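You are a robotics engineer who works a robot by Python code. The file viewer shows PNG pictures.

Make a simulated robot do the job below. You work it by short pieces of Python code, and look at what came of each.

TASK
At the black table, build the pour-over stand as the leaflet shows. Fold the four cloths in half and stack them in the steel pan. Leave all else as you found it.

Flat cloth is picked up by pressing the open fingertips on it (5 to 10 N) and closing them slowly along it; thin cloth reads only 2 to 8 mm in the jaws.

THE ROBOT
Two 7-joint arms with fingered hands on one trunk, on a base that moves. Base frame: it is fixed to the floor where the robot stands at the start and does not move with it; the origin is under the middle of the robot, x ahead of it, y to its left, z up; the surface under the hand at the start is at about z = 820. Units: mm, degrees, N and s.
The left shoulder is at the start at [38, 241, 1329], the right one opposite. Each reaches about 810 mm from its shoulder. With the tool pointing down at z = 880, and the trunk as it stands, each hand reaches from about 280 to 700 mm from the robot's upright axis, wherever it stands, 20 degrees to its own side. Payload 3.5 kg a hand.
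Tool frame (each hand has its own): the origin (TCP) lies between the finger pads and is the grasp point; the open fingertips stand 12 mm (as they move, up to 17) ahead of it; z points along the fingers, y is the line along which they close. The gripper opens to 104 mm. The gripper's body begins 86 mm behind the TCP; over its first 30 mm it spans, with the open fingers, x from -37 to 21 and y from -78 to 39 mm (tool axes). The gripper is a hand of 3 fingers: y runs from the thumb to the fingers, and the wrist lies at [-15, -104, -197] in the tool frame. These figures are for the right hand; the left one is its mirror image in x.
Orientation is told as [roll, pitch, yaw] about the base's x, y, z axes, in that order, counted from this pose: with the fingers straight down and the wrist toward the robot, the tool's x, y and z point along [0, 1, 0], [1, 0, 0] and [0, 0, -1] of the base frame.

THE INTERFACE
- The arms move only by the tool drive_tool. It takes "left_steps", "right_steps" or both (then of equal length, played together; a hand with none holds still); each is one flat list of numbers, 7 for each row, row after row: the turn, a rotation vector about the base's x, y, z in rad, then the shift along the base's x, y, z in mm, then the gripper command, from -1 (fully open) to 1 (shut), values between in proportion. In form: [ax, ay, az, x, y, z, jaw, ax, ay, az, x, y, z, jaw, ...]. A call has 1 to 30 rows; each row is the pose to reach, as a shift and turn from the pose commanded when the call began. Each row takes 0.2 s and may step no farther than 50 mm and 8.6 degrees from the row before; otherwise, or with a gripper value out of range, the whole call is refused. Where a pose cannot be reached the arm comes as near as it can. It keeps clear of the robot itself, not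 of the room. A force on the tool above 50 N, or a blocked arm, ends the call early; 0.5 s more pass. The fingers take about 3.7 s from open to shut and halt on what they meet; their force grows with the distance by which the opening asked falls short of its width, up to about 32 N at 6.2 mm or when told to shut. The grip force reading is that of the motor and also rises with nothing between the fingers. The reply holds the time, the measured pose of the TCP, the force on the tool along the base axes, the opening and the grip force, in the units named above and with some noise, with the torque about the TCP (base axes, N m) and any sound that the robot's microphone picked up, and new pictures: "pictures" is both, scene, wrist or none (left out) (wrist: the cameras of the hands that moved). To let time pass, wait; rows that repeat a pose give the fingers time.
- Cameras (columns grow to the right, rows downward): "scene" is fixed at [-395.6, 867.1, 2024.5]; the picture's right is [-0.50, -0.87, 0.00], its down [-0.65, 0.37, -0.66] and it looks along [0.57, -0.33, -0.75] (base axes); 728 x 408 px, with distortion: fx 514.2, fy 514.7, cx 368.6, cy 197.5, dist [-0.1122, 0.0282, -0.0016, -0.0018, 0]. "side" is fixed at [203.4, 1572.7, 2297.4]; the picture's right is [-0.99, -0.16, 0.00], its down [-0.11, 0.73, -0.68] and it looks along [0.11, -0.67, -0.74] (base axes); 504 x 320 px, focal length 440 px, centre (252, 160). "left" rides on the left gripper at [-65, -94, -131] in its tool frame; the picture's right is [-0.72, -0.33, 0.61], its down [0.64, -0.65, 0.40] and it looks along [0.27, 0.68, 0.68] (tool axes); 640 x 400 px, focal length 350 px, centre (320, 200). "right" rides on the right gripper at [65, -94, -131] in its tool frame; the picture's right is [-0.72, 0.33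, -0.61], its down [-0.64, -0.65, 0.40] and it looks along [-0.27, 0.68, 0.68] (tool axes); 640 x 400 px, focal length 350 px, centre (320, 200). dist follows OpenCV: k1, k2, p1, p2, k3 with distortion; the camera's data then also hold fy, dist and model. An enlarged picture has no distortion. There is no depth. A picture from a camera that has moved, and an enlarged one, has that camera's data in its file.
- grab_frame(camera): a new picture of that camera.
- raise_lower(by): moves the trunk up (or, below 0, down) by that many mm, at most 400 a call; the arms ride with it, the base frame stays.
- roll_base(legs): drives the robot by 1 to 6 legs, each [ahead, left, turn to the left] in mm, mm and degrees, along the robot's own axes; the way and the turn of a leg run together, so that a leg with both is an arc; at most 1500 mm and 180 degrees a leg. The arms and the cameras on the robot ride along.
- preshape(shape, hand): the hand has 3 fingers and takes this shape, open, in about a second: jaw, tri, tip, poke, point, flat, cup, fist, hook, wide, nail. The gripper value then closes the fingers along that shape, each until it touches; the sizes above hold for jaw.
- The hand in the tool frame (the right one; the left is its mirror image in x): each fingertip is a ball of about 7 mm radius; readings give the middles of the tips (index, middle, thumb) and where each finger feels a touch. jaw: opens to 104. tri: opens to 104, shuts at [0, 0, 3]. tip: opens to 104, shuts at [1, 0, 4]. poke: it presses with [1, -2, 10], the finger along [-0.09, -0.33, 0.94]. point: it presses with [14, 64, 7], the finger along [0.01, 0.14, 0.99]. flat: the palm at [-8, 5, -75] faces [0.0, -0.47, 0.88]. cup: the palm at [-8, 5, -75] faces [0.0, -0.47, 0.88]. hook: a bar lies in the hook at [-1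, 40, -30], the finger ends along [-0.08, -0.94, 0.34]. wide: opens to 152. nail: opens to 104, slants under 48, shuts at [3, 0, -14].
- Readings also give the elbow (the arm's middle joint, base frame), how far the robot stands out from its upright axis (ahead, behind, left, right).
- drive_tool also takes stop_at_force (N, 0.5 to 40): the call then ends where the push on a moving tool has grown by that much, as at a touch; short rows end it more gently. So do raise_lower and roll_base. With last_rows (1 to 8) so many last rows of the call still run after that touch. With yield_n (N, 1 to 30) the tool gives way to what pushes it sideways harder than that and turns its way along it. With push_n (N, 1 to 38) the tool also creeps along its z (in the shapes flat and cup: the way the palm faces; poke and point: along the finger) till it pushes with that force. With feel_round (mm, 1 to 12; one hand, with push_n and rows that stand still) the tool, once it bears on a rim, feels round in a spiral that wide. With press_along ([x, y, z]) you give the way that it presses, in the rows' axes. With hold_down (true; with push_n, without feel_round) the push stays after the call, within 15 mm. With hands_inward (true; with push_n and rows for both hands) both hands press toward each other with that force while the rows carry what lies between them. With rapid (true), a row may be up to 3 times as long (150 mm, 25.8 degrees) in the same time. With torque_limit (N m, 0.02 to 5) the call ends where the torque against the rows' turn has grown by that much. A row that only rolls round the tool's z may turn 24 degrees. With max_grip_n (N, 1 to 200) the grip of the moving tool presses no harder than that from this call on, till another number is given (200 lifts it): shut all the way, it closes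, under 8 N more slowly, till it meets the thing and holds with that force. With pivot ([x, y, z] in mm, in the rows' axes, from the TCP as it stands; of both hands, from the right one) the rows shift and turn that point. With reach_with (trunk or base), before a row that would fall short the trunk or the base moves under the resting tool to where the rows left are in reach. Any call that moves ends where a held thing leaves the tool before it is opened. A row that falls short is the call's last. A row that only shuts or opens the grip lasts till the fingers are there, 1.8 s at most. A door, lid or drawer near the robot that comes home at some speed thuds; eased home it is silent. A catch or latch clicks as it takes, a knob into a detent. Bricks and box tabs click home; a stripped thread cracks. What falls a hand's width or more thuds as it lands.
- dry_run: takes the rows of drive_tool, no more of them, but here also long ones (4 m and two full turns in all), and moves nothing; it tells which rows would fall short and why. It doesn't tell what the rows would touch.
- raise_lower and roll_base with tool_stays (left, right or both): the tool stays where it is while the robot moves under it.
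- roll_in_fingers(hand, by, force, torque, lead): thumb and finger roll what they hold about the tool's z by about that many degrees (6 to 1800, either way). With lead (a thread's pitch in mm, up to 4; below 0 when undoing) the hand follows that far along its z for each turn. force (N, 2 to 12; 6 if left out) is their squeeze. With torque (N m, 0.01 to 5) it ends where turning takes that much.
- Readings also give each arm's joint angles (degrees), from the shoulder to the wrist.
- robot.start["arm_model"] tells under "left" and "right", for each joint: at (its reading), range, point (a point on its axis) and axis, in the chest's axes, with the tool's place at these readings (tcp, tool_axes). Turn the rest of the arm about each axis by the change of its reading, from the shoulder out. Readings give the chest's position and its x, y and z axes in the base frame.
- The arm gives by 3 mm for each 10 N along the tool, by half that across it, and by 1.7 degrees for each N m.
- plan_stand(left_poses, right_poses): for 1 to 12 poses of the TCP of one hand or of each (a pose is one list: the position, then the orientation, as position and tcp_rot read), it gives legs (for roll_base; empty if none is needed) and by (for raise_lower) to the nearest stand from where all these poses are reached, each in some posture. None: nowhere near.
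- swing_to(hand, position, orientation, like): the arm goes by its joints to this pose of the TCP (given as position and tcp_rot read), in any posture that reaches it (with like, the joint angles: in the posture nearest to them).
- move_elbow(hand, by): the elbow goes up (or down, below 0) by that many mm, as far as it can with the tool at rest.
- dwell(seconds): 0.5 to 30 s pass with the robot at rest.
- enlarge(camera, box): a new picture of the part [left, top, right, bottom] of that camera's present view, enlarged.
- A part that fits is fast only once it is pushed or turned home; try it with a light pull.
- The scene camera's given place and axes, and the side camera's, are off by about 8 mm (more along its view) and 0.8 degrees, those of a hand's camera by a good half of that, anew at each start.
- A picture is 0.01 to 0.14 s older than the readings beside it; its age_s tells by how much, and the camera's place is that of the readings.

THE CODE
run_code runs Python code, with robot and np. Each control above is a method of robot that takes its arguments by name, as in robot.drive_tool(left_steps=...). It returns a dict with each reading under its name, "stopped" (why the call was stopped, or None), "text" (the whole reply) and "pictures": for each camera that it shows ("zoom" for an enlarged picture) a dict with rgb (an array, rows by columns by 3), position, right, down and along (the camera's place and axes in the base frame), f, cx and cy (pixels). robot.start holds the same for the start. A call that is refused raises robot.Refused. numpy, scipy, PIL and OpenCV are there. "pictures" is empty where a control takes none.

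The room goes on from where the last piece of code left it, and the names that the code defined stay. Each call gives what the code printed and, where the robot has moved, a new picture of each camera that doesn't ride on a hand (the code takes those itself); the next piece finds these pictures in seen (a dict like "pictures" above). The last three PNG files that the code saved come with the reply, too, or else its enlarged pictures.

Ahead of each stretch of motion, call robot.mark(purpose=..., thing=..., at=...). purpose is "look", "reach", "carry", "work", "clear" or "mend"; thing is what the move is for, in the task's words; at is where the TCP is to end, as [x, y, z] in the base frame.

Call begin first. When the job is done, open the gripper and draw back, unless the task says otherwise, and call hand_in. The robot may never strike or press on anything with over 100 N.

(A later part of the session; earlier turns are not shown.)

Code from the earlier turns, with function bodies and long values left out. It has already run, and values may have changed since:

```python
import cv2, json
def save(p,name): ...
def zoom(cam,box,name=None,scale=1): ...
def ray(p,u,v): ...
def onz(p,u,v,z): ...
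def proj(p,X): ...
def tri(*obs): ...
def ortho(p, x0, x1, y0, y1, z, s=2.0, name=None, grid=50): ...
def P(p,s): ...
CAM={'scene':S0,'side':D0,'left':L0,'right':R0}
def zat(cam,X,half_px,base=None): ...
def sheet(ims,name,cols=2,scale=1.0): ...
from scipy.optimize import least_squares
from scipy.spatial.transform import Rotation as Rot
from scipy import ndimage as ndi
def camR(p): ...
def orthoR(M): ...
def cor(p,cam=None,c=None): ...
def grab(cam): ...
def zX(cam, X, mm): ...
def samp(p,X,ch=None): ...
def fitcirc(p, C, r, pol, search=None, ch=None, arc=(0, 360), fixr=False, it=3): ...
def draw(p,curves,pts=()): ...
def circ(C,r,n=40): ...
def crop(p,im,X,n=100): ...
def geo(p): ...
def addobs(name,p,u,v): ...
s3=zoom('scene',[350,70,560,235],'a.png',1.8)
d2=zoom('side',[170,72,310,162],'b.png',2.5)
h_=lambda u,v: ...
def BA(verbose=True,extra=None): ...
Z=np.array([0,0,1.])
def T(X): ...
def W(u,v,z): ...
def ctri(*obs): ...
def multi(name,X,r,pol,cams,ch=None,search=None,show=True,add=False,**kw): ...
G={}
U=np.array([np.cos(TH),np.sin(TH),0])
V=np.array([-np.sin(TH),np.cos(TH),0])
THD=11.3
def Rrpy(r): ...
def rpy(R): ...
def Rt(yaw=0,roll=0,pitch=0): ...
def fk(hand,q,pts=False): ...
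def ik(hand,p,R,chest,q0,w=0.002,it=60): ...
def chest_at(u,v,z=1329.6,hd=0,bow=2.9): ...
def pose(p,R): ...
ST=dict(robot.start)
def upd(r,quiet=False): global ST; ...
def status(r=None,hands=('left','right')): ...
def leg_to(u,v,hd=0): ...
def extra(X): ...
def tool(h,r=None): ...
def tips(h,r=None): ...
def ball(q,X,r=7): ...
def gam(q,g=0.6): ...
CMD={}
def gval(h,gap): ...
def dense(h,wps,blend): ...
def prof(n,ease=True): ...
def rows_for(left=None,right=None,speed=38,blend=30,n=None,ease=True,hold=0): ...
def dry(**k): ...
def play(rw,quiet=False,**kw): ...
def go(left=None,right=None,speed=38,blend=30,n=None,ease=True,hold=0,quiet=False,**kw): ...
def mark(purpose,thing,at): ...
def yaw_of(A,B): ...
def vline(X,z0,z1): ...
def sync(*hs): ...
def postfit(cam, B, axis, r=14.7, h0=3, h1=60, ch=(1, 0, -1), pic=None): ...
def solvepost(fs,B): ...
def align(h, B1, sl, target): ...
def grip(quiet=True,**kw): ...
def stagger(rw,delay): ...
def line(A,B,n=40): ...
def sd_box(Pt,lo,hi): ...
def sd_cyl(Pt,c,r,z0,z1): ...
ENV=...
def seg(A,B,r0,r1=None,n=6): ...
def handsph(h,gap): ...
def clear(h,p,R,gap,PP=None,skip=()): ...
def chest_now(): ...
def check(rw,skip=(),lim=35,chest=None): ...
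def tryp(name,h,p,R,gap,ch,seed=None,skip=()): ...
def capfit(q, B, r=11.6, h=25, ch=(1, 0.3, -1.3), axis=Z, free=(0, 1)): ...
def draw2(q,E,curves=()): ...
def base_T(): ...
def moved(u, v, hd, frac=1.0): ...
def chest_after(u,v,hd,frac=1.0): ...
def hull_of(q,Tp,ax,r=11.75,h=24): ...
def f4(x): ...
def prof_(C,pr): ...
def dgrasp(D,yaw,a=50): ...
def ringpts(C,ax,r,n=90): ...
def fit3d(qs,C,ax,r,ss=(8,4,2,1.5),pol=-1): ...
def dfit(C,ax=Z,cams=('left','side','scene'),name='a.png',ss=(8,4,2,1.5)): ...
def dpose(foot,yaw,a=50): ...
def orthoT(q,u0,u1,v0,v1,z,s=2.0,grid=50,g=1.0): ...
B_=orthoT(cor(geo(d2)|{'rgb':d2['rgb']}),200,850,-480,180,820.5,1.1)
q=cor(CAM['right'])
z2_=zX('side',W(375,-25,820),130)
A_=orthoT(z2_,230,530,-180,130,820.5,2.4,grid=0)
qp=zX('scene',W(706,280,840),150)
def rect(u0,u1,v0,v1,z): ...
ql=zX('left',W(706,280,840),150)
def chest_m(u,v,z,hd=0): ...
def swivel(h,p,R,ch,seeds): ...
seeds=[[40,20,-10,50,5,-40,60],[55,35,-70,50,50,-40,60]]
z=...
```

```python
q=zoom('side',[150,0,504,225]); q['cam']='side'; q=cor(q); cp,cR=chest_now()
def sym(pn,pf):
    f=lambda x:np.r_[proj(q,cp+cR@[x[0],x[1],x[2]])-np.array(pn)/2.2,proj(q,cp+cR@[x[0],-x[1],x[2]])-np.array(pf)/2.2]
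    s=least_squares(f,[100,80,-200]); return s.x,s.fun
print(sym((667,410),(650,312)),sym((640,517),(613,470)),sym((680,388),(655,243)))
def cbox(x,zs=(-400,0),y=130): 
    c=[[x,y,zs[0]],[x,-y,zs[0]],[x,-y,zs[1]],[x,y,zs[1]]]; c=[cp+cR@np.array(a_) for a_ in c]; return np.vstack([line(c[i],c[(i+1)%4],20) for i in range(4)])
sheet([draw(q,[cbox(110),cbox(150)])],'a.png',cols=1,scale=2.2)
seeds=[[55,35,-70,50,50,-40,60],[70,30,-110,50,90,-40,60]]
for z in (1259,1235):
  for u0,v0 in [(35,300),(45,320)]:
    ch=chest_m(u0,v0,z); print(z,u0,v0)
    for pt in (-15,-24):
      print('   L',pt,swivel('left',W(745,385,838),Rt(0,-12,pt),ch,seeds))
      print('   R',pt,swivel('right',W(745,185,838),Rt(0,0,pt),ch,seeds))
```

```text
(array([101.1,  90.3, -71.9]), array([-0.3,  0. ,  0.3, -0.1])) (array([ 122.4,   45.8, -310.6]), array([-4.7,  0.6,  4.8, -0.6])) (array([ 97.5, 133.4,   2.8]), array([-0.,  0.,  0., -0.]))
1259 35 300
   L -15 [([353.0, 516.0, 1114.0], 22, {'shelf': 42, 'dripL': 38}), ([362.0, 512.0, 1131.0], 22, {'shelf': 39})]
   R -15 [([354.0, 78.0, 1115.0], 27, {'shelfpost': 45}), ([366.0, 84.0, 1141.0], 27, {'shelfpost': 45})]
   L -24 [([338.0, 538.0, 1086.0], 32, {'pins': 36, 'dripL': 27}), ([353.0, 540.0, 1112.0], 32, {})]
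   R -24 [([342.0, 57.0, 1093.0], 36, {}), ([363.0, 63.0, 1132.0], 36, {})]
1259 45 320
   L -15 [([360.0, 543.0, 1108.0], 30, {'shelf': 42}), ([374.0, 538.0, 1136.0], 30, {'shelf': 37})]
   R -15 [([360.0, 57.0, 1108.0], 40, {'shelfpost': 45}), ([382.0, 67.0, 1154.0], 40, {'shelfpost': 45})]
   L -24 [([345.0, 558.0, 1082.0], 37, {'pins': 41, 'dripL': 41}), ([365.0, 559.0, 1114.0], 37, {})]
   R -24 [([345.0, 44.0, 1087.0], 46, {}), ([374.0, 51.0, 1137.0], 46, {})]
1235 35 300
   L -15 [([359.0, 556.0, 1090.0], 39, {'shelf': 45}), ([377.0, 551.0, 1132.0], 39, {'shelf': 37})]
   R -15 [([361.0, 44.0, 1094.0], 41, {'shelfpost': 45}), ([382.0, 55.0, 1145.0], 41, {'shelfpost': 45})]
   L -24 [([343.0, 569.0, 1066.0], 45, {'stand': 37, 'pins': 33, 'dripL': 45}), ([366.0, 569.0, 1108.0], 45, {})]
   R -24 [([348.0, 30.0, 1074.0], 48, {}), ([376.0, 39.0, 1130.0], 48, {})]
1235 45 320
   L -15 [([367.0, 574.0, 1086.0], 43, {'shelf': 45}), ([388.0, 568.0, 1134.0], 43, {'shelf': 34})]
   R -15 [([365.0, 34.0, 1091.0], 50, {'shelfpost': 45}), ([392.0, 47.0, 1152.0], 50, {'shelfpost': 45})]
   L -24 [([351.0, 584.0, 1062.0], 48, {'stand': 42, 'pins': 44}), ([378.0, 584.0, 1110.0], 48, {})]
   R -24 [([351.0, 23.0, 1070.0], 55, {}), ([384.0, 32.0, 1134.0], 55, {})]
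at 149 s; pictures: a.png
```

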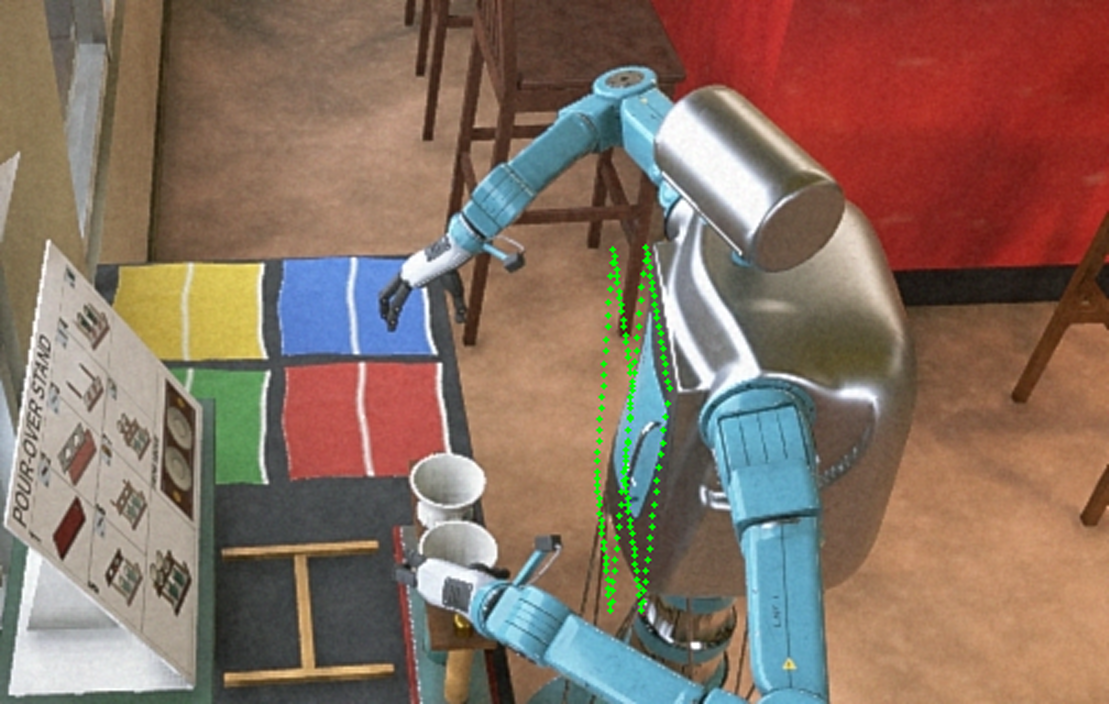

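```python
def edges_of(q,vs,u0,u1,z=820.5):
    out=[]
    for v in vs:
        us=np.arange(u0,u1,0.25); X=np.array([W(u,v,z) for u in us]); uv=proj(q,X); im=np.asarray(q['rgb']).astype(float)
        g=np.max([ndi.map_coordinates(im[...,c_],[uv[:,1],uv[:,0]],order=1) for c_ in range(3)],0)
        m=g>112; i=len(us)//2; a_=i; b_=i
        while a_>0 and m[a_-1]: a_-=1
        while b_<len(us)-1 and m[b_+1]: b_+=1
        out.append((v,us[a_],us[b_],(us[a_]+us[b_])/2))
    return np.array(out)
d2c=cor(geo(d2)|{'rgb':d2['rgb']}); s3c=cor(geo(s3)|{'rgb':s3['rgb']})
print('red',edges_of(d2c,[73,-25,-127],235,520).tolist()); print('blue',edges_of(d2c,[-202,-300,-402],235,520).tolist())
print('yellow',edges_of(s3c,[-198,-300,-398],515,810).tolist()); print('green',edges_of(s3c,[-50,-125],515,810).tolist())
def simseq(h,q,seq,show=True,skip=('table','pan','rack'),lim=45):
    # seq: list of (name, base(u,v), pT, (yaw,roll,pitch))
    prev=None
    for nm,b_,pT,o in seq:
        cur=np.r_[b_,pT,o].astype(float); n=1 if prev is None else 8; best={}; we=0
        for t in np.linspace(0,1,n+1)[1:]:
            x=cur if prev is None else prev+(cur-prev)*t
            p=W(*x[2:5]); R=Rt(*x[5:8]); q,ep,er,PP=ik(h,p,R,chest_m(x[0],x[1],1259),q); we=max(we,ep)
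            for n_,d in clear(h,p,R,30,PP,skip).items(): best[n_]=min(best.get(n_,1e9),d)
        prev=cur
        if show: print(' ',h,nm,'err %.0f'%we,'elb',np.round(T(PP[3])),'q',np.round(q),{n_:round(d) for n_,d in best.items() if d<lim})
    return q
def cycle(h,um,vc,u0):
    s=1 if h=='left' else -1; v=vc+100*s; vp=280+100*s; b_=(u0,vc+35); P_=(48,315)
    return [('above',b_,(um,v,1000 if um>500 else 1070),(0,0,0)),('pinch',b_,(um,v,832),(0,0,0)),('lift',b_,(um,v,960),(0,0,0)),('carry',b_,(u0+520,v,965),(0,0,-15)),('roll',P_,(568,vp,965),(0,0,-15)),
            ('rim',P_,(625,vp,935),(0,0,-28)),('lay',P_,(745,vp,838),(0,0,-20)),('up',P_,(700,vp,900),(0,0,-22)),('back',P_,(568,vp,965),(0,0,-15))]
for s0 in ([40,60,-50,130,40,-70,50],[75,60,-90,130,55,-70,65]):
    simseq('left',np.array(s0,float),cycle('left',378,-27,-35))
simseq('right',np.array(ST['right_joint angles']),cycle('right',378,-27,-35))
```

```text
red [[73.0, 377.5, 377.5, 377.5], [-25.0, 336.25, 509.5, 422.875], [-127.0, 251.75, 501.5, 376.625]]
blue [[-202.0, 258.0, 506.75, 382.375], [-300.0, 255.5, 511.0, 383.25], [-402.0, 248.75, 499.75, 374.25]]
yellow [[-198.0, 533.5, 781.75, 657.625], [-300.0, 535.25, 789.75, 662.5], [-398.0, 656.25, 781.5, 718.875]]
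green [[-50.0, 534.25, 786.25, 660.25], [-125.0, 527.25, 776.75, 652.0]]
  left above err 0 elb [ 291.  354. 1180.] q [  77.   25.  -71.  129.   45. -111.   86.] {}
  left pinch err 0 elb [ 235.  361. 1078.] q [ 56.  27. -93. 110.  13. -83.  91.] {'stand': 28, 'pins': 17, 'dripR': -16, 'dripL': 10}
  left lift err 0 elb [ 265.  366. 1128.] q [ 67.  28. -83. 125.  28. -99.  88.] {'stand': 39, 'pins': 25, 'dripR': -10, 'dripL': 11}
  left carry err 0 elb [ 271.  361. 1136.] q [ 69.  27. -86. 111.  14. -85.  85.] {'dripR': 39, 'dripL': 41}
  left roll err 0 elb [ 354.  668. 1136.] q [ 69.  27. -86. 111.  14. -85.  85.] {'shelf': 22, 'dripL': 44}
  left rim err 0 elb [ 349.  654. 1114.] q [ 65.  24. -90.  98.  -5. -74.  92.] {'shelf': 21, 'dripL': 34}
  left lay err 0 elb [ 363.  524. 1110.] q [ 66.  -0. -90.  33.   7. -34.  85.] {'dripL': 41}
  left up err 0 elb [ 367.  609. 1123.] q [ 68.  16. -90.  71.   5. -56.  87.] {'shelf': 26}
  left back err 0 elb [ 357.  668. 1142.] q [ 71.  27. -88. 111.  15. -84.  86.] {'shelf': 19}
  left above err 0 elb [ 296.  365. 1233.] q [  89.   28.  -82.  129.   52. -102.   94.] {}
  left pinch err 0 elb [ 262.  355. 1114.] q [  66.   26. -105.  110.   17.  -80.  101.] {'stand': 43, 'pins': 25, 'dripR': 4, 'dripL': 31}
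  left lift err 0 elb [ 284.  367. 1175.] q [ 78.  28. -95. 125.  34. -93.  97.] {'pins': 35, 'dripR': 13, 'dripL': 36}
  left carry err 0 elb [ 288.  360. 1178.] q [ 79.  27. -97. 111.  19. -82.  94.] {}
  left roll err 0 elb [ 371.  667. 1178.] q [ 79.  27. -97. 111.  19. -82.  94.] {'shelf': 22}
  left rim err 0 elb [ 367.  650. 1150.] q [  74.   23. -102.   98.   -1.  -74.  101.] {'shelf': 21, 'dripL': 42}
  left lay err 0 elb [ 368.  523. 1120.] q [  69.   -1. -102.   33.   13.  -33.   91.] {}
  left up err 0 elb [ 380.  606. 1151.] q [  75.   15. -101.   71.   10.  -55.   95.] {'shelf': 26}
  left back err 0 elb [ 373.  666. 1185.] q [ 81.  27. -99. 111.  20. -81.  96.] {'shelf': 19}
  right above err 0 elb [ 249. -393. 1146.] q [  66.   37.  -57.  136.   43. -111.   74.] {}
  right pinch err 0 elb [ 173. -402. 1060.] q [ 42.  39. -76. 116.   9. -78.  78.] {}
  right lift err 0 elb [ 208. -408. 1100.] q [ 53.  40. -67. 132.  25. -97.  74.] {}
  right carry err 0 elb [ 219. -396. 1102.] q [ 55.  38. -69. 117.  11. -81.  71.] {}
  right roll err 0 elb [ 302.  -89. 1102.] q [ 55.  38. -69. 117.  11. -81.  71.] {}
  right rim err 0 elb [ 296.  -74. 1080.] q [ 51.  35. -72. 104.  -9. -66.  79.] {}
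  right lay err 0 elb [ 350.   40. 1090.] q [ 60.  12. -74.  46.   2. -34.  73.] {'shelfpost': 45}
  right up err 0 elb [ 333.  -29. 1093.] q [ 58.  25. -73.  78.   2. -52.  73.] {}
  right back err 0 elb [ 305.  -91. 1108.] q [ 57.  38. -71. 117.  12. -80.  73.] {}
at 149 s; pictures: none, as the robot has not moved
```

```python
def cycle(h,um,vc,u0,dv=35):
    s=1 if h=='left' else -1; v=vc+100*s; vp=280+100*s; b_=(u0,vc+dv); P_=(48,280+dv)
    return [('above',b_,(um,v,1000 if um>500 else 1070),(0,0,0)),('pinch',b_,(um,v,832),(0,0,0)),('lift',b_,(um,v,930),(0,0,0)),('carry',b_,(u0+510,v,962),(0,0,-15)),('roll',P_,(558,vp,962),(0,0,-15)),
            ('rim',P_,(625,vp,925),(0,0,-28)),('lay',P_,(745,vp,838),(0,0,-20)),('up',P_,(700,vp,895),(0,0,-22)),('back',P_,(558,vp,962),(0,0,-15))]
s0=np.array([80,50,-100,120,60,-80,80.])
print('red'); q=simseq('left',s0,cycle('left',378,-27,-100))
print('green'); q=simseq('left',q,[('b',(48,315),(558,380,962),(0,0,-15)),('roll',(-5,8),(505,73,962),(0,0,-15))]+cycle('left',655,-25,-5)[1:6])
p,R=CMD['left']; Rz,t=moved(-100,8,0)
eL=Rz.T@(W(378,73,1072)-t); eR=Rz.T@(W(378,-127,985)-t); Re=Rz.T@Rt(); print(T(eL),T(eR))
k=dict(left=[(p-70*R[:,2],None,None),(W(385,440,1085),Rt(-10,-20),80),(eL,Re,52)],right=[(eR,Re,52)],speed=36,blend=30)
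check(rows_for(**k)); rr=dry(**k)
```

```text
red
  left above err 0 elb [ 232.  365. 1264.] q [ 96.  28. -89. 115.  55. -89.  88.] {}
  left pinch err 0 elb [ 215.  340. 1138.] q [  72.   23. -106.   98.   25.  -70.   97.] {'pins': 44, 'dripR': 30}
  left lift err 0 elb [ 227.  357. 1189.] q [  82.   26. -101.  110.   36.  -79.   94.] {'dripR': 35}
  left carry err 0 elb [ 227.  358. 1193.] q [  83.   27. -103.  113.   20.  -82.   99.] {}
  left roll err 0 elb [ 375.  665. 1193.] q [  83.   27. -103.  113.   20.  -82.   99.] {'shelf': 31, 'dripR': 31}
  left rim err 0 elb [ 374.  644. 1160.] q [  77.   22. -108.   97.    0.  -73.  106.] {'shelf': 30, 'dripL': 40}
  left lay err 0 elb [ 371.  522. 1124.] q [  70.   -1. -107.   33.   16.  -33.   94.] {}
  left up err 0 elb [ 384.  601. 1160.] q [  78.   14. -107.   70.   11.  -54.  100.] {'shelf': 30}
  left back err 0 elb [ 378.  663. 1200.] q [  85.   26. -105.  113.   21.  -81.  101.] {'shelf': 26}
green
  left b err 0 elb [ 378.  663. 1200.] q [  85.   26. -105.  113.   21.  -81.  101.] {'shelf': 31}
  left roll err 0 elb [ 325.  356. 1200.] q [  85.   26. -105.  113.   21.  -81.  101.] {'shelf': 37}
  left pinch err 0 elb [ 325.  211. 1143.] q [  74.   -2. -102.   30.   56.  -39.   56.] {}
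  left lift err 0 elb [ 345.  265. 1202.] q [  86.    8. -101.   54.   56.  -52.   62.] {}
  left carry err 0 elb [ 328.  355. 1213.] q [  88.   25. -108.  113.   22.  -80.  104.] {}
  left roll err 0 elb [ 381.  660. 1213.] q [  88.   25. -108.  113.   22.  -80.  104.] {'shelf': 31}
  left rim err 0 elb [ 381.  637. 1177.] q [  81.   21. -113.   97.    3.  -73.  111.] {'shelf': 30, 'dripL': 42}
[ 404.2  287.5 1072. ] [383.3  88.6 985. ]
check left 12 rows, ik err 40 {'dripR': (30, 9), 'dripL': (4, 0)} elbow [ 259.3  629.7 1345.7] q [-63. 145.  69. 124.  63. -71.  98.]
check right 12 rows, ik err 0 {} elbow [ 145.7 -151.7 1111.2] q [ 58.  36. -62. 119.  30. -94.  66.]
dry: 12 rows; left hand would fall short: row 11, 12 (row 11: joint 1, 2 at its end (1 is at the shoulder); short by 12.0 mm and 2.0 degrees; another posture of the arm reaches the last pose; with reach_with the robot looks for a place from which the rows are in reach)
left fingertips at the last pose, as now bent (base frame): [[398.0, 361.0, 1069.0], [398.0, 378.0, 1068.0], [281.0, 356.0, 1070.0]]
right fingertips at the last pose, as now bent (base frame): [[408.0, 172.0, 981.0], [409.0, 155.0, 981.0], [307.0, 157.0, 982.0]]
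at 149 s; pictures: scene, side
```

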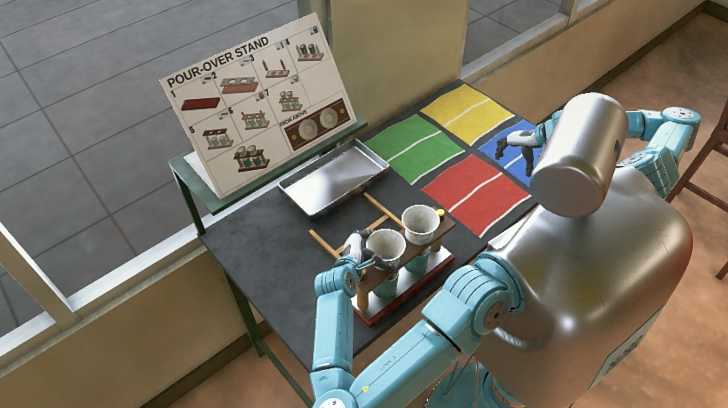

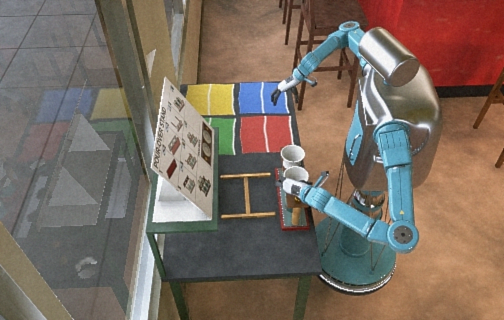

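```python
for wp in [(W(450,450,1075),Rt(15,-22),80),(W(470,430,1075),Rt(10,-15),80),(W(440,430,1070),Rt(20,-30),80)]:
    k=dict(left=[(p-65*R[:,2],None,None),wp,(eL,Re,52)],right=[(eR,Re,52)],speed=36,blend=40)
    check({'left':rows_for(**k)['left']},lim=45); rr=dry(**k)
```

```text
check left 14 rows, ik err 25 {'stand': (37, 0), 'pins': (42, 0), 'dripR': (32, 12), 'dripL': (4, 0)} elbow [ 259.4  629.8 1345.2] q [-63. 145.  68. 121.  61. -65.  94.]
dry: 14 rows; left hand would fall short: row 13, 14 (row 13: joint 1, 2 at its end (1 is at the shoulder); short by 20.0 mm and 3.0 degrees; another posture of the arm reaches the last pose; with reach_with the robot looks for a place from which the rows are in reach)
left fingertips at the last pose, as now bent (base frame): [[398.0, 361.0, 1069.0], [398.0, 378.0, 1068.0], [281.0, 356.0, 1070.0]]
right fingertips at the last pose, as now bent (base frame): [[408.0, 172.0, 981.0], [409.0, 155.0, 981.0], [307.0, 157.0, 982.0]]
check left 14 rows, ik err 25 {'stand': (37, 0), 'pins': (42, 0), 'dripR': (33, 13), 'dripL': (4, 0)} elbow [ 259.4  629.8 1345.2] q [-63. 145.  68. 121.  61. -65.  94.]
dry: 14 rows; every row is in reach
left fingertips at the last pose, as now bent (base frame): [[398.0, 361.0, 1069.0], [398.0, 378.0, 1068.0], [281.0, 356.0, 1070.0]]
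right fingertips at the last pose, as now bent (base frame): [[408.0, 172.0, 981.0], [409.0, 155.0, 981.0], [307.0, 157.0, 982.0]]
check left 15 rows, ik err 25 {'stand': (37, 0), 'pins': (42, 0), 'dripR': (31, 12), 'dripL': (4, 0)} elbow [ 259.4  629.8 1345.2] q [-63. 145.  68. 121.  61. -65.  94.]
dry: 15 rows; left hand would fall short: row 13, 14, 15 (row 13: joint 1, 2 at its end (1 is at the shoulder); short by 3.0 mm and 1.0 degrees; another posture of the arm reaches the last pose; with reach_with the robot looks for a place from which the rows are in reach)
left fingertips at the last pose, as now bent (base frame): [[398.0, 361.0, 1069.0], [398.0, 378.0, 1068.0], [281.0, 356.0, 1070.0]]
right fingertips at the last pose, as now bent (base frame): [[408.0, 172.0, 981.0], [409.0, 155.0, 981.0], [307.0, 157.0, 982.0]]
at 149 s; pictures: scene, side
```

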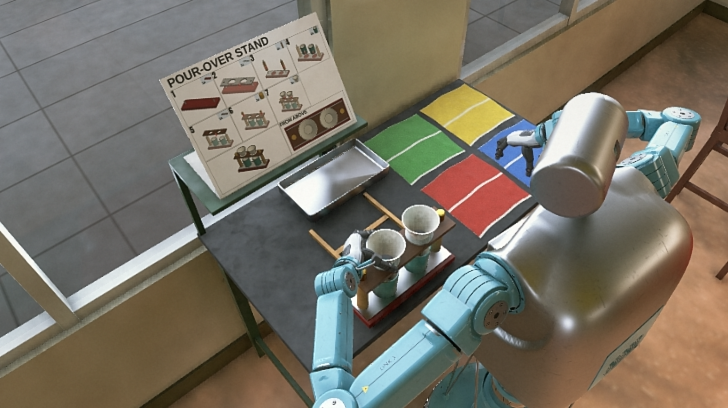

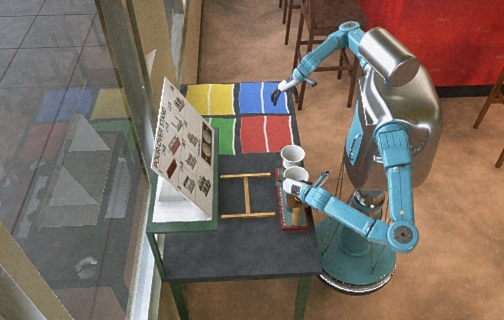

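```python
ch=chest_now(); ret=p-75*R[:,2]+[0,0,10]
q0=np.array(ST['left_joint angles'])
for t_ in np.linspace(0,1,5)[1:]: q0=ik('left',p+(ret-p)*t_,R,ch,q0)[0]
q1,ep,er,PP=ik('left',eL,Re,ch,[96,28,-89,115,55,-89,88]); print(np.round(q0),np.round(q1),ep,T(PP[3]))
for t_ in np.linspace(0,1,11):
    qq=q0+(q1-q0)*t_; x,Rx,P_,_=fk('left',qq); X=ch[0]+ch[1]@x; PP=P_@ch[1].T+ch[0]
    print(np.round(T(X)),np.round(rpy(ch[1]@Rx)-[0,0,THD]),np.round(T(PP[3])),{n:round(d) for n,d in clear('left',X,ch[1]@Rx,104,PP).items() if d<60})
```

```text
[-22.  69.  25. 125. 108. -48.  22.] [ 96.  28. -89. 115.  55. -89.  87.] 0.012278497572777543 [ 287.6  593.  1264.1]
[ 320.  495. 1072.] [-51.   1. -14.] [   5.  791. 1158.] {'dripL': 42}
[ 322.  475. 1059.] [-53.   5. -14.] [  20.  779. 1131.] {'pins': 57, 'dripL': 23}
[ 325.  446. 1050.] [-55.   8. -16.] [  44.  765. 1108.] {'stand': 58, 'dripL': 10}
[ 328.  411. 1044.] [-55.  12. -18.] [  75.  747. 1093.] {'stand': 52, 'dripR': 52, 'dripL': 8}
[ 330.  374. 1042.] [-53.  15. -20.] [ 112.  727. 1086.] {'stand': 49, 'dripR': 30, 'dripL': 9}
[ 331.  339. 1042.] [-49.  17. -22.] [ 152.  706. 1091.] {'stand': 47, 'dripR': 11, 'dripL': 25}
[ 333.  309. 1042.] [-42.  18. -22.] [ 191.  683. 1106.] {'stand': 48, 'dripR': 12, 'dripL': 45}
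[ 338.  288. 1043.] [-33.  18. -20.] [ 227.  660. 1133.] {'stand': 55, 'dripR': 13}
[ 351.  276. 1045.] [-22.  16. -16.] [ 256.  636. 1169.] {'pins': 60, 'dripR': 12}
[ 373.  277. 1053.] [-11.  10. -11.] [ 277.  614. 1214.] {'pins': 60, 'dripR': 14}
[ 404.  288. 1072.] [ 0. -0. -6.] [ 288.  593. 1264.] {'dripR': 23}
at 149 s; pictures: none, as the robot has not moved
```

```python
def simrows(h,rw,q):
    for row in rw: q=ik(h,CMD[h][0]+row[3:6],Rot.from_rotvec(row[:3]).as_matrix()@CMD[h][1],chest_now(),q)[0]
    return q
def simswing(q0,q1):
    for t_ in np.linspace(0,1,8):
        qq=q0+(q1-q0)*t_; x,Rx,P_,_=fk('left',qq); X=ch[0]+ch[1]@x; PP=P_@ch[1].T+ch[0]
        print(np.round(T(X)),np.round(rpy(ch[1]@Rx)-[0,0,THD]),np.round(T(PP[3])),{n:round(d) for n,d in clear('left',X,ch[1]@Rx,80,PP).items() if d<70})
eL=Rz.T@(W(390,73,1085)-t); q1=ik('left',eL,Re,ch,q1)[0]
k=dict(left=[(p-70*R[:,2],None,None),(W(440,480,1095),Rt(12,-40),52)],right=[(eR,Re,52)],speed=32,blend=35)
rw=rows_for(**k); q0=simrows('left',rw['left'],np.array(ST['left_joint angles'])); print(np.round(q0),np.round(q1)); check(rw); simswing(q0,q1); rr=dry(**k)
```

```text
[-34. 109.  27. 124.  54. -26. 105.] [ 98.  28. -88. 112.  56. -88.  84.]
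check left 9 rows, ik err 0 {'dripL': (3, 0)} elbow [ 115.9  775.  1326.7] q [-34. 109.  27. 124.  54. -26. 105.]
check right 9 rows, ik err 0 {} elbow [ 145.6 -151.5 1110.8] q [ 58.  36. -62. 119.  30. -94.  66.]
[ 440.  480. 1095.] [-40.  -0.  12.] [ 116.  775. 1327.] {'dripL': 68}
[ 449.  566. 1087.] [-40.   1.  26.] [  70.  797. 1289.] {}
[ 446.  587. 1058.] [-41.   6.  33.] [  56.  801. 1231.] {}
[ 448.  545. 1030.] [-42.  13.  32.] [  80.  785. 1177.] {}
[ 449.  461. 1022.] [-40.  16.  24.] [ 133.  752. 1145.] {'dripL': 47}
[ 439.  371. 1036.] [-34.  14.  12.] [ 199.  705. 1151.] {'dripR': 47, 'dripL': 55}
[ 422.  307. 1057.] [-21.   9.   2.] [ 257.  649. 1196.] {'dripR': 27}
[ 416.  286. 1085.] [-0. -0. -6.] [ 288.  591. 1271.] {'dripR': 42}
dry: 9 rows; every row is in reach
left fingertips at the last pose, as now bent (base frame): [[393.0, 574.0, 1097.0], [389.0, 585.0, 1085.0], [284.0, 532.0, 1094.0]]
right fingertips at the last pose, as now bent (base frame): [[408.0, 172.0, 981.0], [409.0, 155.0, 981.0], [307.0, 157.0, 982.0]]
at 149 s; pictures: scene, side
```

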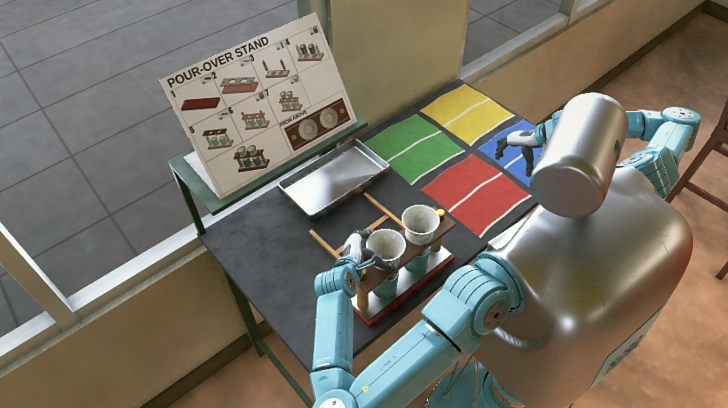

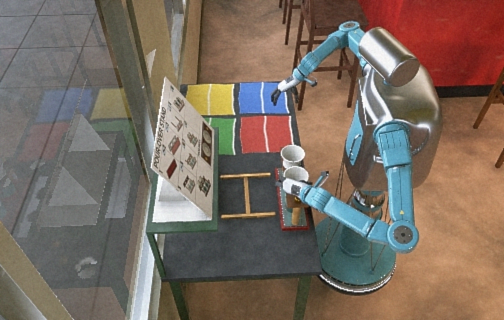

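```python
eL=Rz.T@(W(385,73,1072)-t)
for w1,w2 in [((W(450,490,1030),Rt(20,-45)),(W(480,380,1030),Rt(5,-15))),((W(460,480,1010),Rt(25,-50)),(W(490,350,1010),Rt(5,-20))),((W(440,470,1040),Rt(15,-50)),(W(470,340,1030),Rt(0,-30)))]:
    k=dict(left=[(p-60*R[:,2],None,None),w1+(80,),w2+(52,),(eL,Re,52)],right=[(eR,Re,52)],speed=38,blend=45)
    check({'left':rows_for(**k)['left']},lim=45); print(robot.dry_run(**{h+'_steps':v.ravel().tolist() for h,v in rows_for(**k).items()})['text'][:120])
```

```text
check left 16 rows, ik err 0 {'stand': (37, 0), 'pins': (34, 3), 'dripR': (37, 15), 'dripL': (0, 3)} elbow [ 271.2  556.9 1137.5] q [  68.   20.  -57.  114.   34. -109.   65.]
every row is in reach
left fingertips at the last pose, as now bent (base frame): [[405.0, 361.0, 1069.0], [405.0, 378.0
check left 17 rows, ik err 0 {'stand': (38, 0), 'pins': (30, 3), 'dripR': (37, 16), 'dripL': (-6, 3)} elbow [ 269.3  553.3 1131.7] q [  67.   19.  -55.  114.   33. -110.   64.]
every row is in reach
left fingertips at the last pose, as now bent (base frame): [[405.0, 361.0, 1069.0], [405.0, 378.0
check left 15 rows, ik err 0 {'stand': (38, 0), 'pins': (38, 2), 'dripR': (37, 13), 'dripL': (-1, 3)} elbow [ 273.2  560.5 1143.9] q [  69.   21.  -58.  114.   36. -108.   66.]
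every row is in reach
left fingertips at the last pose, as now bent (base frame): [[405.0, 361.0, 1069.0], [405.0, 378.0
at 149 s; pictures: scene, side
```

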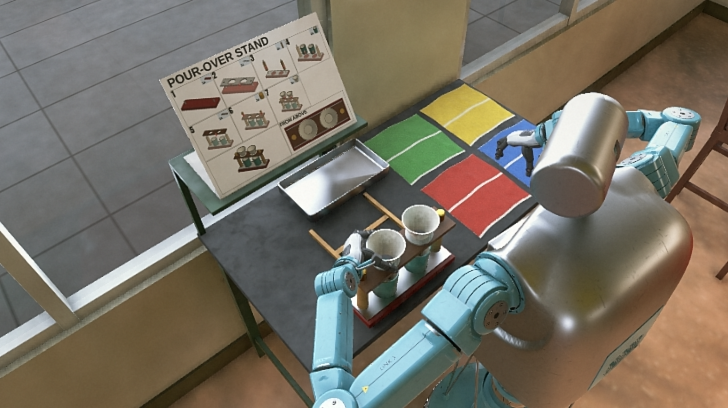

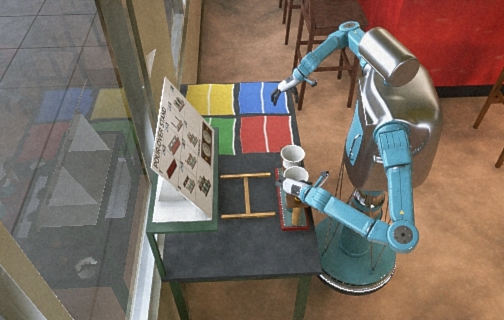

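```python
for back,w1,w2 in [(95,(W(430,540,1030),Rt(20,-48)),(W(485,390,1025),Rt(5,-15))),(85,(W(400,560,1035),Rt(15,-50)),(W(490,400,1020),Rt(8,-18)))]:
    k=dict(left=[(p-back*R[:,2],None,None),w1+(85,),w2+(52,),(eL,Re,52)],right=[(eR,Re,52)],speed=38,blend=25)
    rw=rows_for(**k); check({'left':rw['left']},lim=45); print(robot.dry_run(**{h+'_steps':v.ravel().tolist() for h,v in rw.items()})['text'][:30])
    print([round(min(clear('left',CMD['left'][0]+x[3:6],Rot.from_rotvec(x[:3]).as_matrix()@CMD['left'][1],(1-x[6])*52).values())) for x in rw['left']])
```

```text
check left 18 rows, ik err 0 {'stand': (38, 0), 'pins': (40, 5), 'dripR': (37, 17), 'dripL': (4, 0)} elbow [ 272.5  559.1 1141.4] q [  69.   20.  -58.  114.   35. -108.   66.]
every row is in reach
left fin
[4, 16, 42, 42, 37, 38, 48, 58, 58, 54, 57, 64, 72, 78, 63, 44, 38, 37]
check left 17 rows, ik err 0 {'stand': (37, 0), 'pins': (38, 5), 'dripR': (37, 15), 'dripL': (4, 0)} elbow [ 271.   556.5 1136.8] q [  68.   20.  -57.  114.   34. -109.   65.]
every row is in reach
left fin
[4, 16, 39, 40, 39, 38, 48, 54, 51, 54, 64, 70, 80, 62, 44, 37, 37]
at 149 s; pictures: scene, side
```

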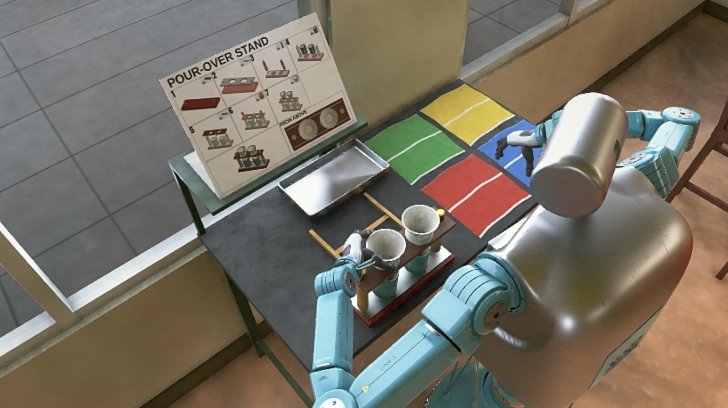

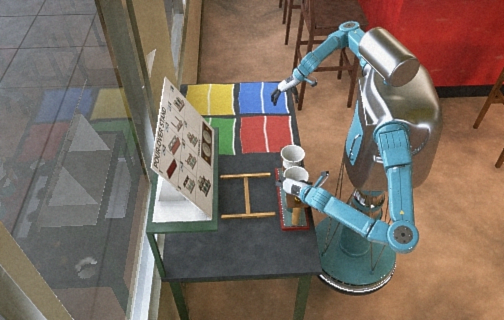

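```python
k=dict(left=[(p-95*R[:,2],None,None),(W(430,540,1030),Rt(20,-48),85),(W(485,390,1025),Rt(5,-15),52),(eL,Re,52)],right=[(eR,Re,52)],speed=38,blend=25)
mark('reach','red cloth',W(378,73,832))
r=go(**k)
dz=1270-ST['left_elbow'][2]; print(dz)
if dz>25: r=upd(robot.move_elbow(hand='left',by=float(dz)))
C,ax=dfit(G['dripL'],cams=('side','scene'),ss=(3,2,1.5))
```

```text
t=153.1 stopped: None base [-129.9, 252.3, 5.3] chest [-98.3, 253.4, 1259.9]
  left T [ 411.   286.6 1072.5] rpy [ 0.   0.1 -6. ] F [-0.1 -0.1 -0.1] gap 51.5 gf 0.1 elb [ 271.5  557.6 1141. ] q [  68.   20.  -57.  114.   35. -108.   65.]
  right T [383.2  88.6 984.9] rpy [-0.3  0.1 -6.1] F [-0.6 -0.6  0.4] gap 52.9 gf 0.0 elb [ 145.5 -149.4 1110. ] q [ 57.  36. -61. 119.  30. -94.  65.]
  ! left joints allow a turn about the tool's z of: [210.0, -120.0] | right joints allow a turn about the tool's z of: [100.0, -220.0]
129.0
t=154.4 stopped: None base [-129.9, 252.2, 5.3] chest [-97.9, 253.1, 1258.7]
  left T [ 410.9  286.2 1072.2] rpy [ 0.   0.1 -6.2] F [ 0.3 -0.3  0. ] gap 51.5 gf 0.0 elb [ 288.6  591.9 1264. ] q [ 96.  28. -89. 114.  55. -88.  86.]
  right T [383.1  88.2 984.9] rpy [-0.3  0.1 -6. ] F [ 0.3  0.4 -0.3] gap 52.9 gf 0.0 elb [ 145.3 -150.4 1109. ] q [ 57.  36. -61. 119.  30. -94.  65.]
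rim [ 302.   431.5 1037. ] lean [ 0.3 -0. ] foot [301.6 431.6 967.6] err 0.12 [51, 25]
at 154 s; pictures: scene, side, a.png
```

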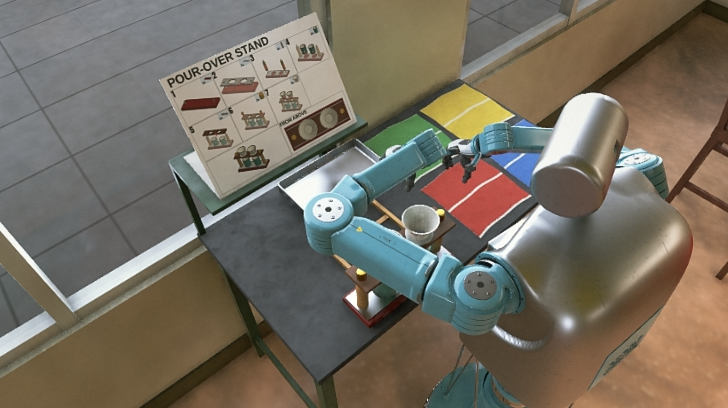

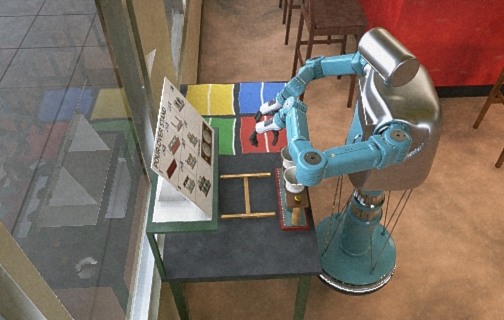

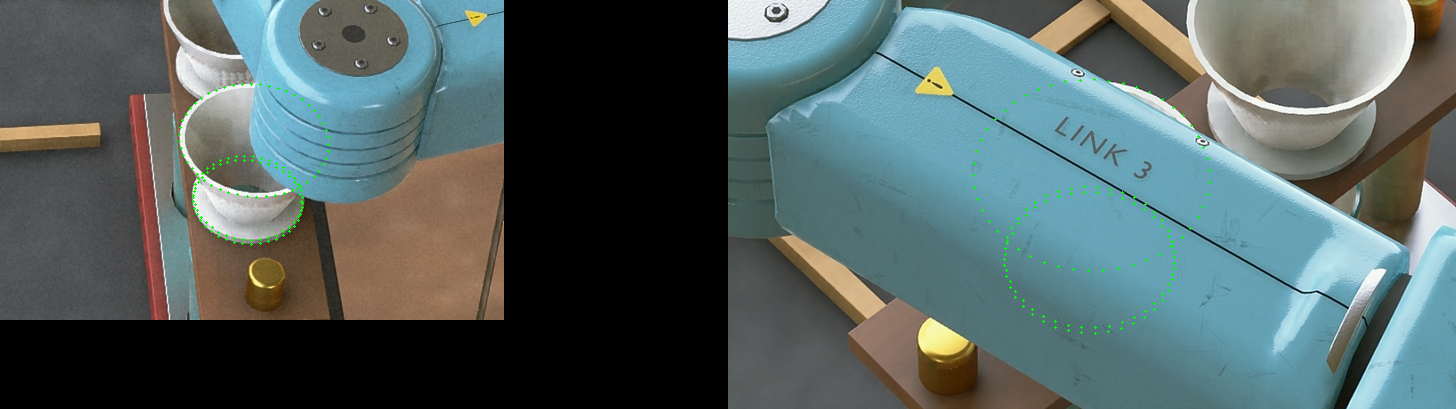

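```python
r=upd(robot.roll_base(legs=[leg_to(-112,0,0)])); sync(); print(base_T())
grab('left');grab('right')
print(edges_of(cor(CAM['scene']),[73,-127],235,520).tolist(), edges_of(zX('scene',W(375,-25,820),150),[73,0,-127],235,520).tolist())
pinch={'left':W(378,71,832),'right':W(376.7,-125,832)}
k=dict(left=[(pinch['left']+[0,0,14],Rt(0,0,-0.5),52)],right=[(pinch['right']+[0,0,14],Rt(0,0,-0.5),52)],speed=38)
check(rows_for(**k),lim=50); rr=dry(**k)
sheet([CAM['left'],CAM['right']],'a.png')
```

```text
t=156.7 stopped: None base [-109.9, -28.5, 11.4] chest [-76.7, -22.8, 1258.7]
  left T [ 373.    61.6 1072.4] rpy [0.  0.1 0. ] F [ 0.2 -0.5  0.1] gap 51.5 gf 0.2 elb [ 217.2  352.3 1263. ] q [ 96.  28. -89. 114.  55. -88.  86.]
  right T [ 366.9 -139.1  984.6] rpy [-0.1  0.1  0.1] F [-0.3 -0.1 -0.3] gap 52.9 gf 0.1 elb [ 155.4 -401.2 1109. ] q [ 57.  36. -61. 119.  30. -94.  65.]
(np.float64(-113.35401608518453), np.float64(-6.413036516325774), 0.09999999999999964)
[[73.0, 377.5, 377.5, 377.5], [-127.0, 235.0, 474.5, 354.75]] [[73.0, 377.5, 377.5, 377.5], [0.0, 341.5, 424.25, 382.875], [-127.0, 235.0, 471.75, 353.375]]
check left 8 rows, ik err 0 {'table': (14, 7), 'dripR': (43, 7)} elbow [ 200.7  336.6 1145. ] q [  73.   25. -104.   98.   26.  -69.   94.]
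check right 8 rows, ik err 0 {'table': (14, 7)} elbow [ 128.4 -380.7 1058.7] q [ 46.  31. -70. 103.  14. -75.  68.]
dry: 8 rows; every row is in reach
left fingertips at the last pose, as now bent (base frame): [[390.0, 144.0, 843.0], [387.0, 161.0, 843.0], [323.0, 137.0, 843.0]]
right fingertips at the last pose, as now bent (base frame): [[425.0, -36.0, 842.0], [429.0, -53.0, 842.0], [360.0, -56.0, 842.0]]
at 157 s; pictures: scene, side, a.png
```

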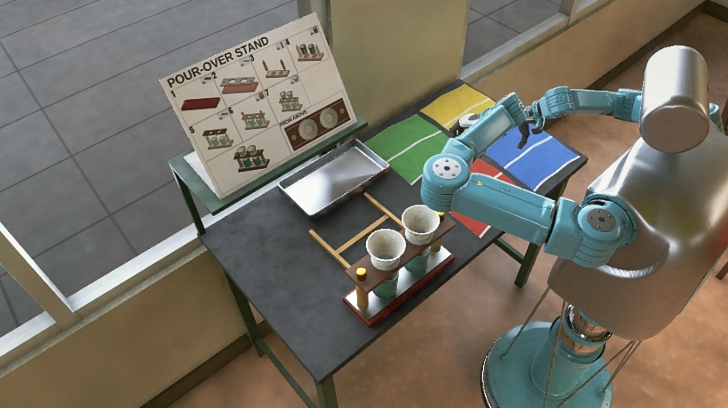

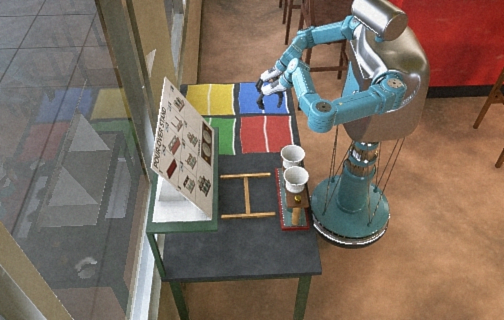

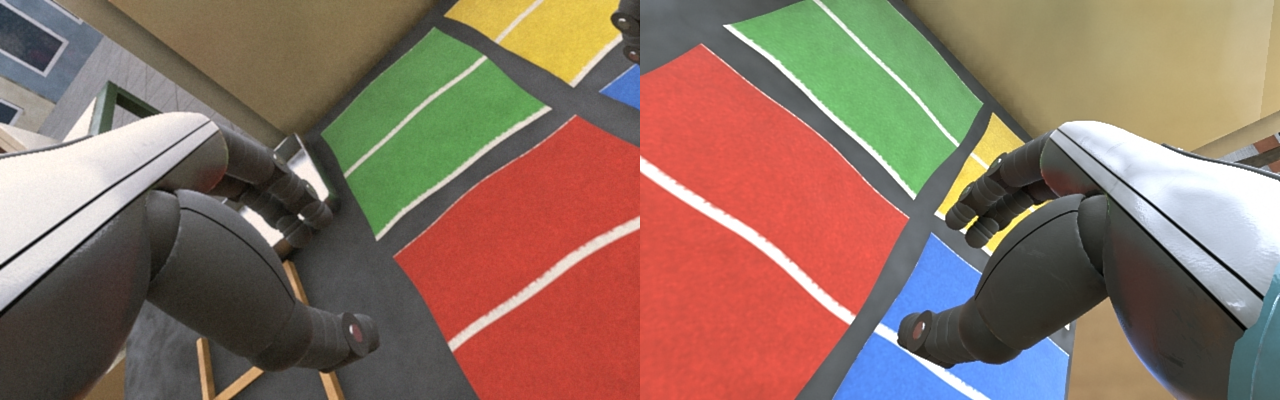

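```python
pinch={'left':W(377.7,71,832),'right':W(376.7,-127,832)}
mark('reach','red cloth',pinch['left'])
r=go(left=[(pinch['left']+[0,0,5],Rt(0,0,-0.5),52)],right=[(pinch['right']+[0,0,5],Rt(0,0,-0.5),52)],speed=38)
grab('left');grab('right'); print(ST['left_fingertips'],ST['right_fingertips'])
sheet([CAM['left'],CAM['right'],zX('side',W(378,-25,830),130)],'a.png')
```

```text
t=158.6 stopped: None base [-109.9, -28.9, 11.4] chest [-76.8, -22.7, 1257.9]
  left T [377.5  70.3 837.4] rpy [ 0.1 -0.5  0. ] F [ 0.2 -0.4  0.4] gap 51.5 gf 0.0 elb [ 199.4  334.4 1139. ] q [  72.   24. -105.   97.   25.  -68.   94.]
  right T [ 376.4 -127.2  836.8] rpy [-0.2 -0.5  0.2] F [-0.3 -0.5  0.3] gap 52.9 gf 0.1 elb [ 125.  -379.9 1055. ] q [ 45.  31. -69. 102.  14. -74.  68.]
  ! left joints allow a turn about the tool's z of: [60.0, -110.0] | right joints allow a turn about the tool's z of: [130.0, -150.0]
[[-5.9, 33.3, 4.1], [10.9, 32.4, 4.3], [0.0, -33.7, 2.9]] [[6.3, 33.6, 4.2], [-10.8, 32.9, 3.6], [-0.3, -35.0, 3.0]]
at 159 s; pictures: scene, side, a.png
```

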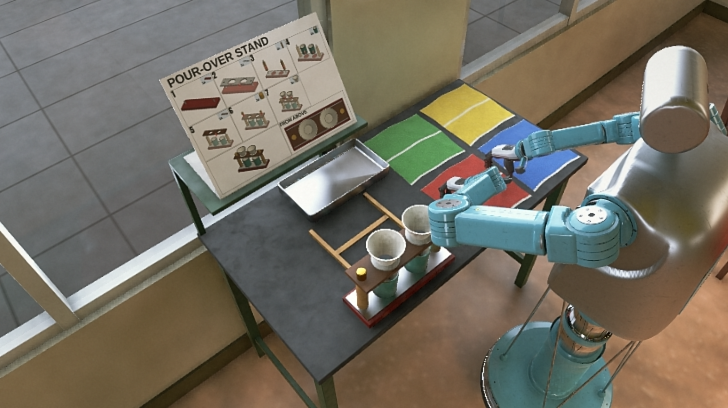

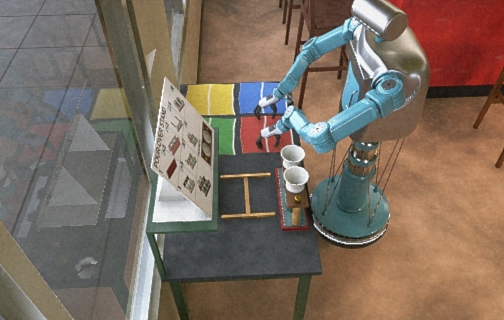

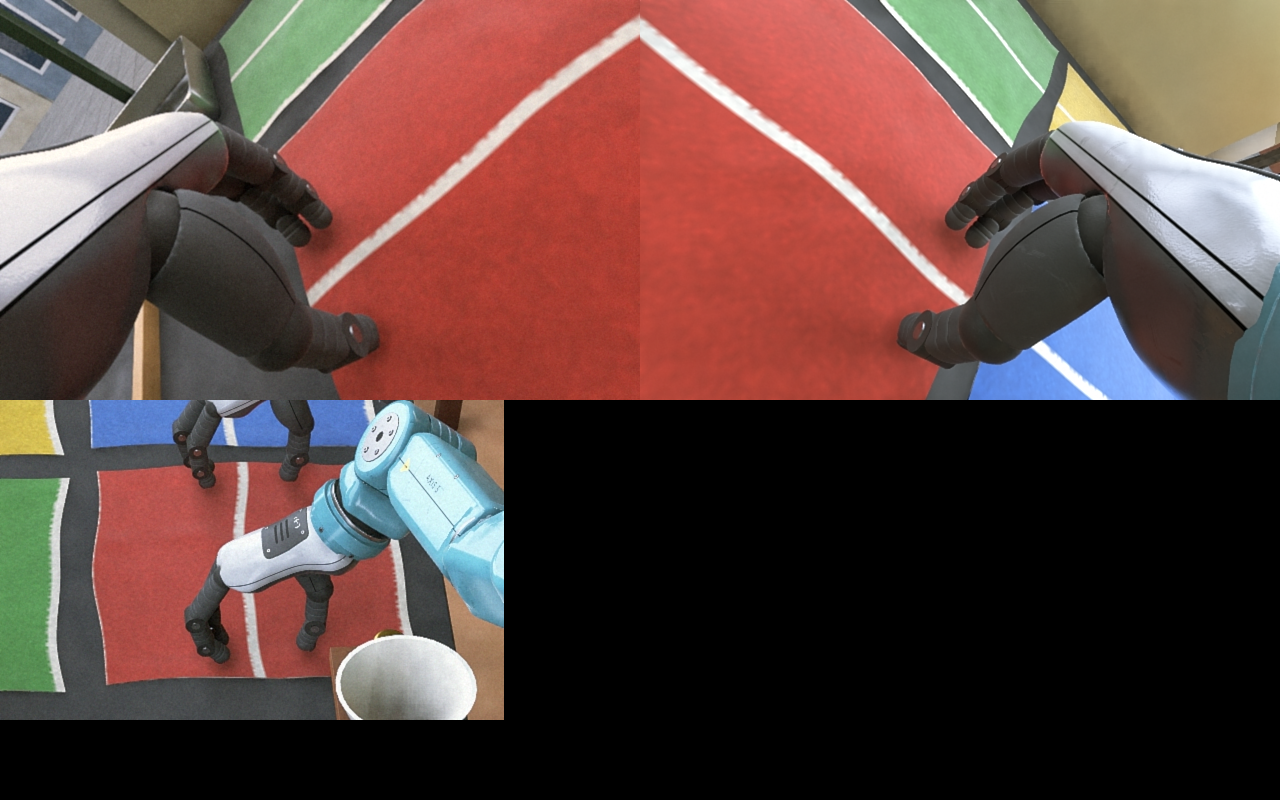

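```python
def pinch_rows(g0=52,ns=4,nc=11,nh=2):
    gs=np.r_[[g0]*ns,np.linspace(g0,0,nc+1)[1:],[0]*nh]
    return {h:np.array([[0,0,0,0,0,0,gval(h,g)] for g in gs]) for h in ('left','right')}
mark('work','red cloth',pinch['left'])
r=play(pinch_rows(),push_n=7,max_grip_n=25)
print(ST['left_fingertips'],ST['right_fingertips'])
grab('left');grab('right')
sheet([CAM['left'],CAM['right'],zX('side',W(378,-25,830),130),zX('left',pinch['left'],40)],'a.png')
```

```text
cmd offset right [-2.   0.2 -3.3]
t=160.6 stopped: stopped in row 6 (right hand): the held thing left the tool; the commanded pose is now the measured one base [-109.8, -28.9, 11.4] chest [-76.8, -22.5, 1258.0]
  left T [379.3  70.3 831.5] rpy [ 0.1 -0.7  0. ] F [ 1.6 -0.6  2.4] gap 22.3 gf 9.4 elb [ 199.   332.5 1135. ] q [  72.   24. -104.   96.   24.  -68.   94.]
  right T [ 378.7 -126.8  831.7] rpy [-0.1 -0.7  0.1] F [1.8 0.2 6.6] gap 40.3 gf 0.0 elb [ 124.4 -377.7 1053. ] q [ 45.  31. -69. 100.  13. -73.  68.]
  ! left joints allow a turn about the tool's z of: [60.0, -110.0] | right joints allow a turn about the tool's z of: [130.0, -140.0] | stopped in row 6 (right hand): the held thing left the tool; the commanded pose is now the measured one
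[[-5.8, 13.6, 1.9], [10.9, 18.4, 3.2], [-1.7, -9.7, -0.1]] [[5.5, 30.7, 3.1], [-11.0, 30.2, 4.3], [-0.3, -27.0, 3.2]]
at 161 s; pictures: scene, side, a.png
```

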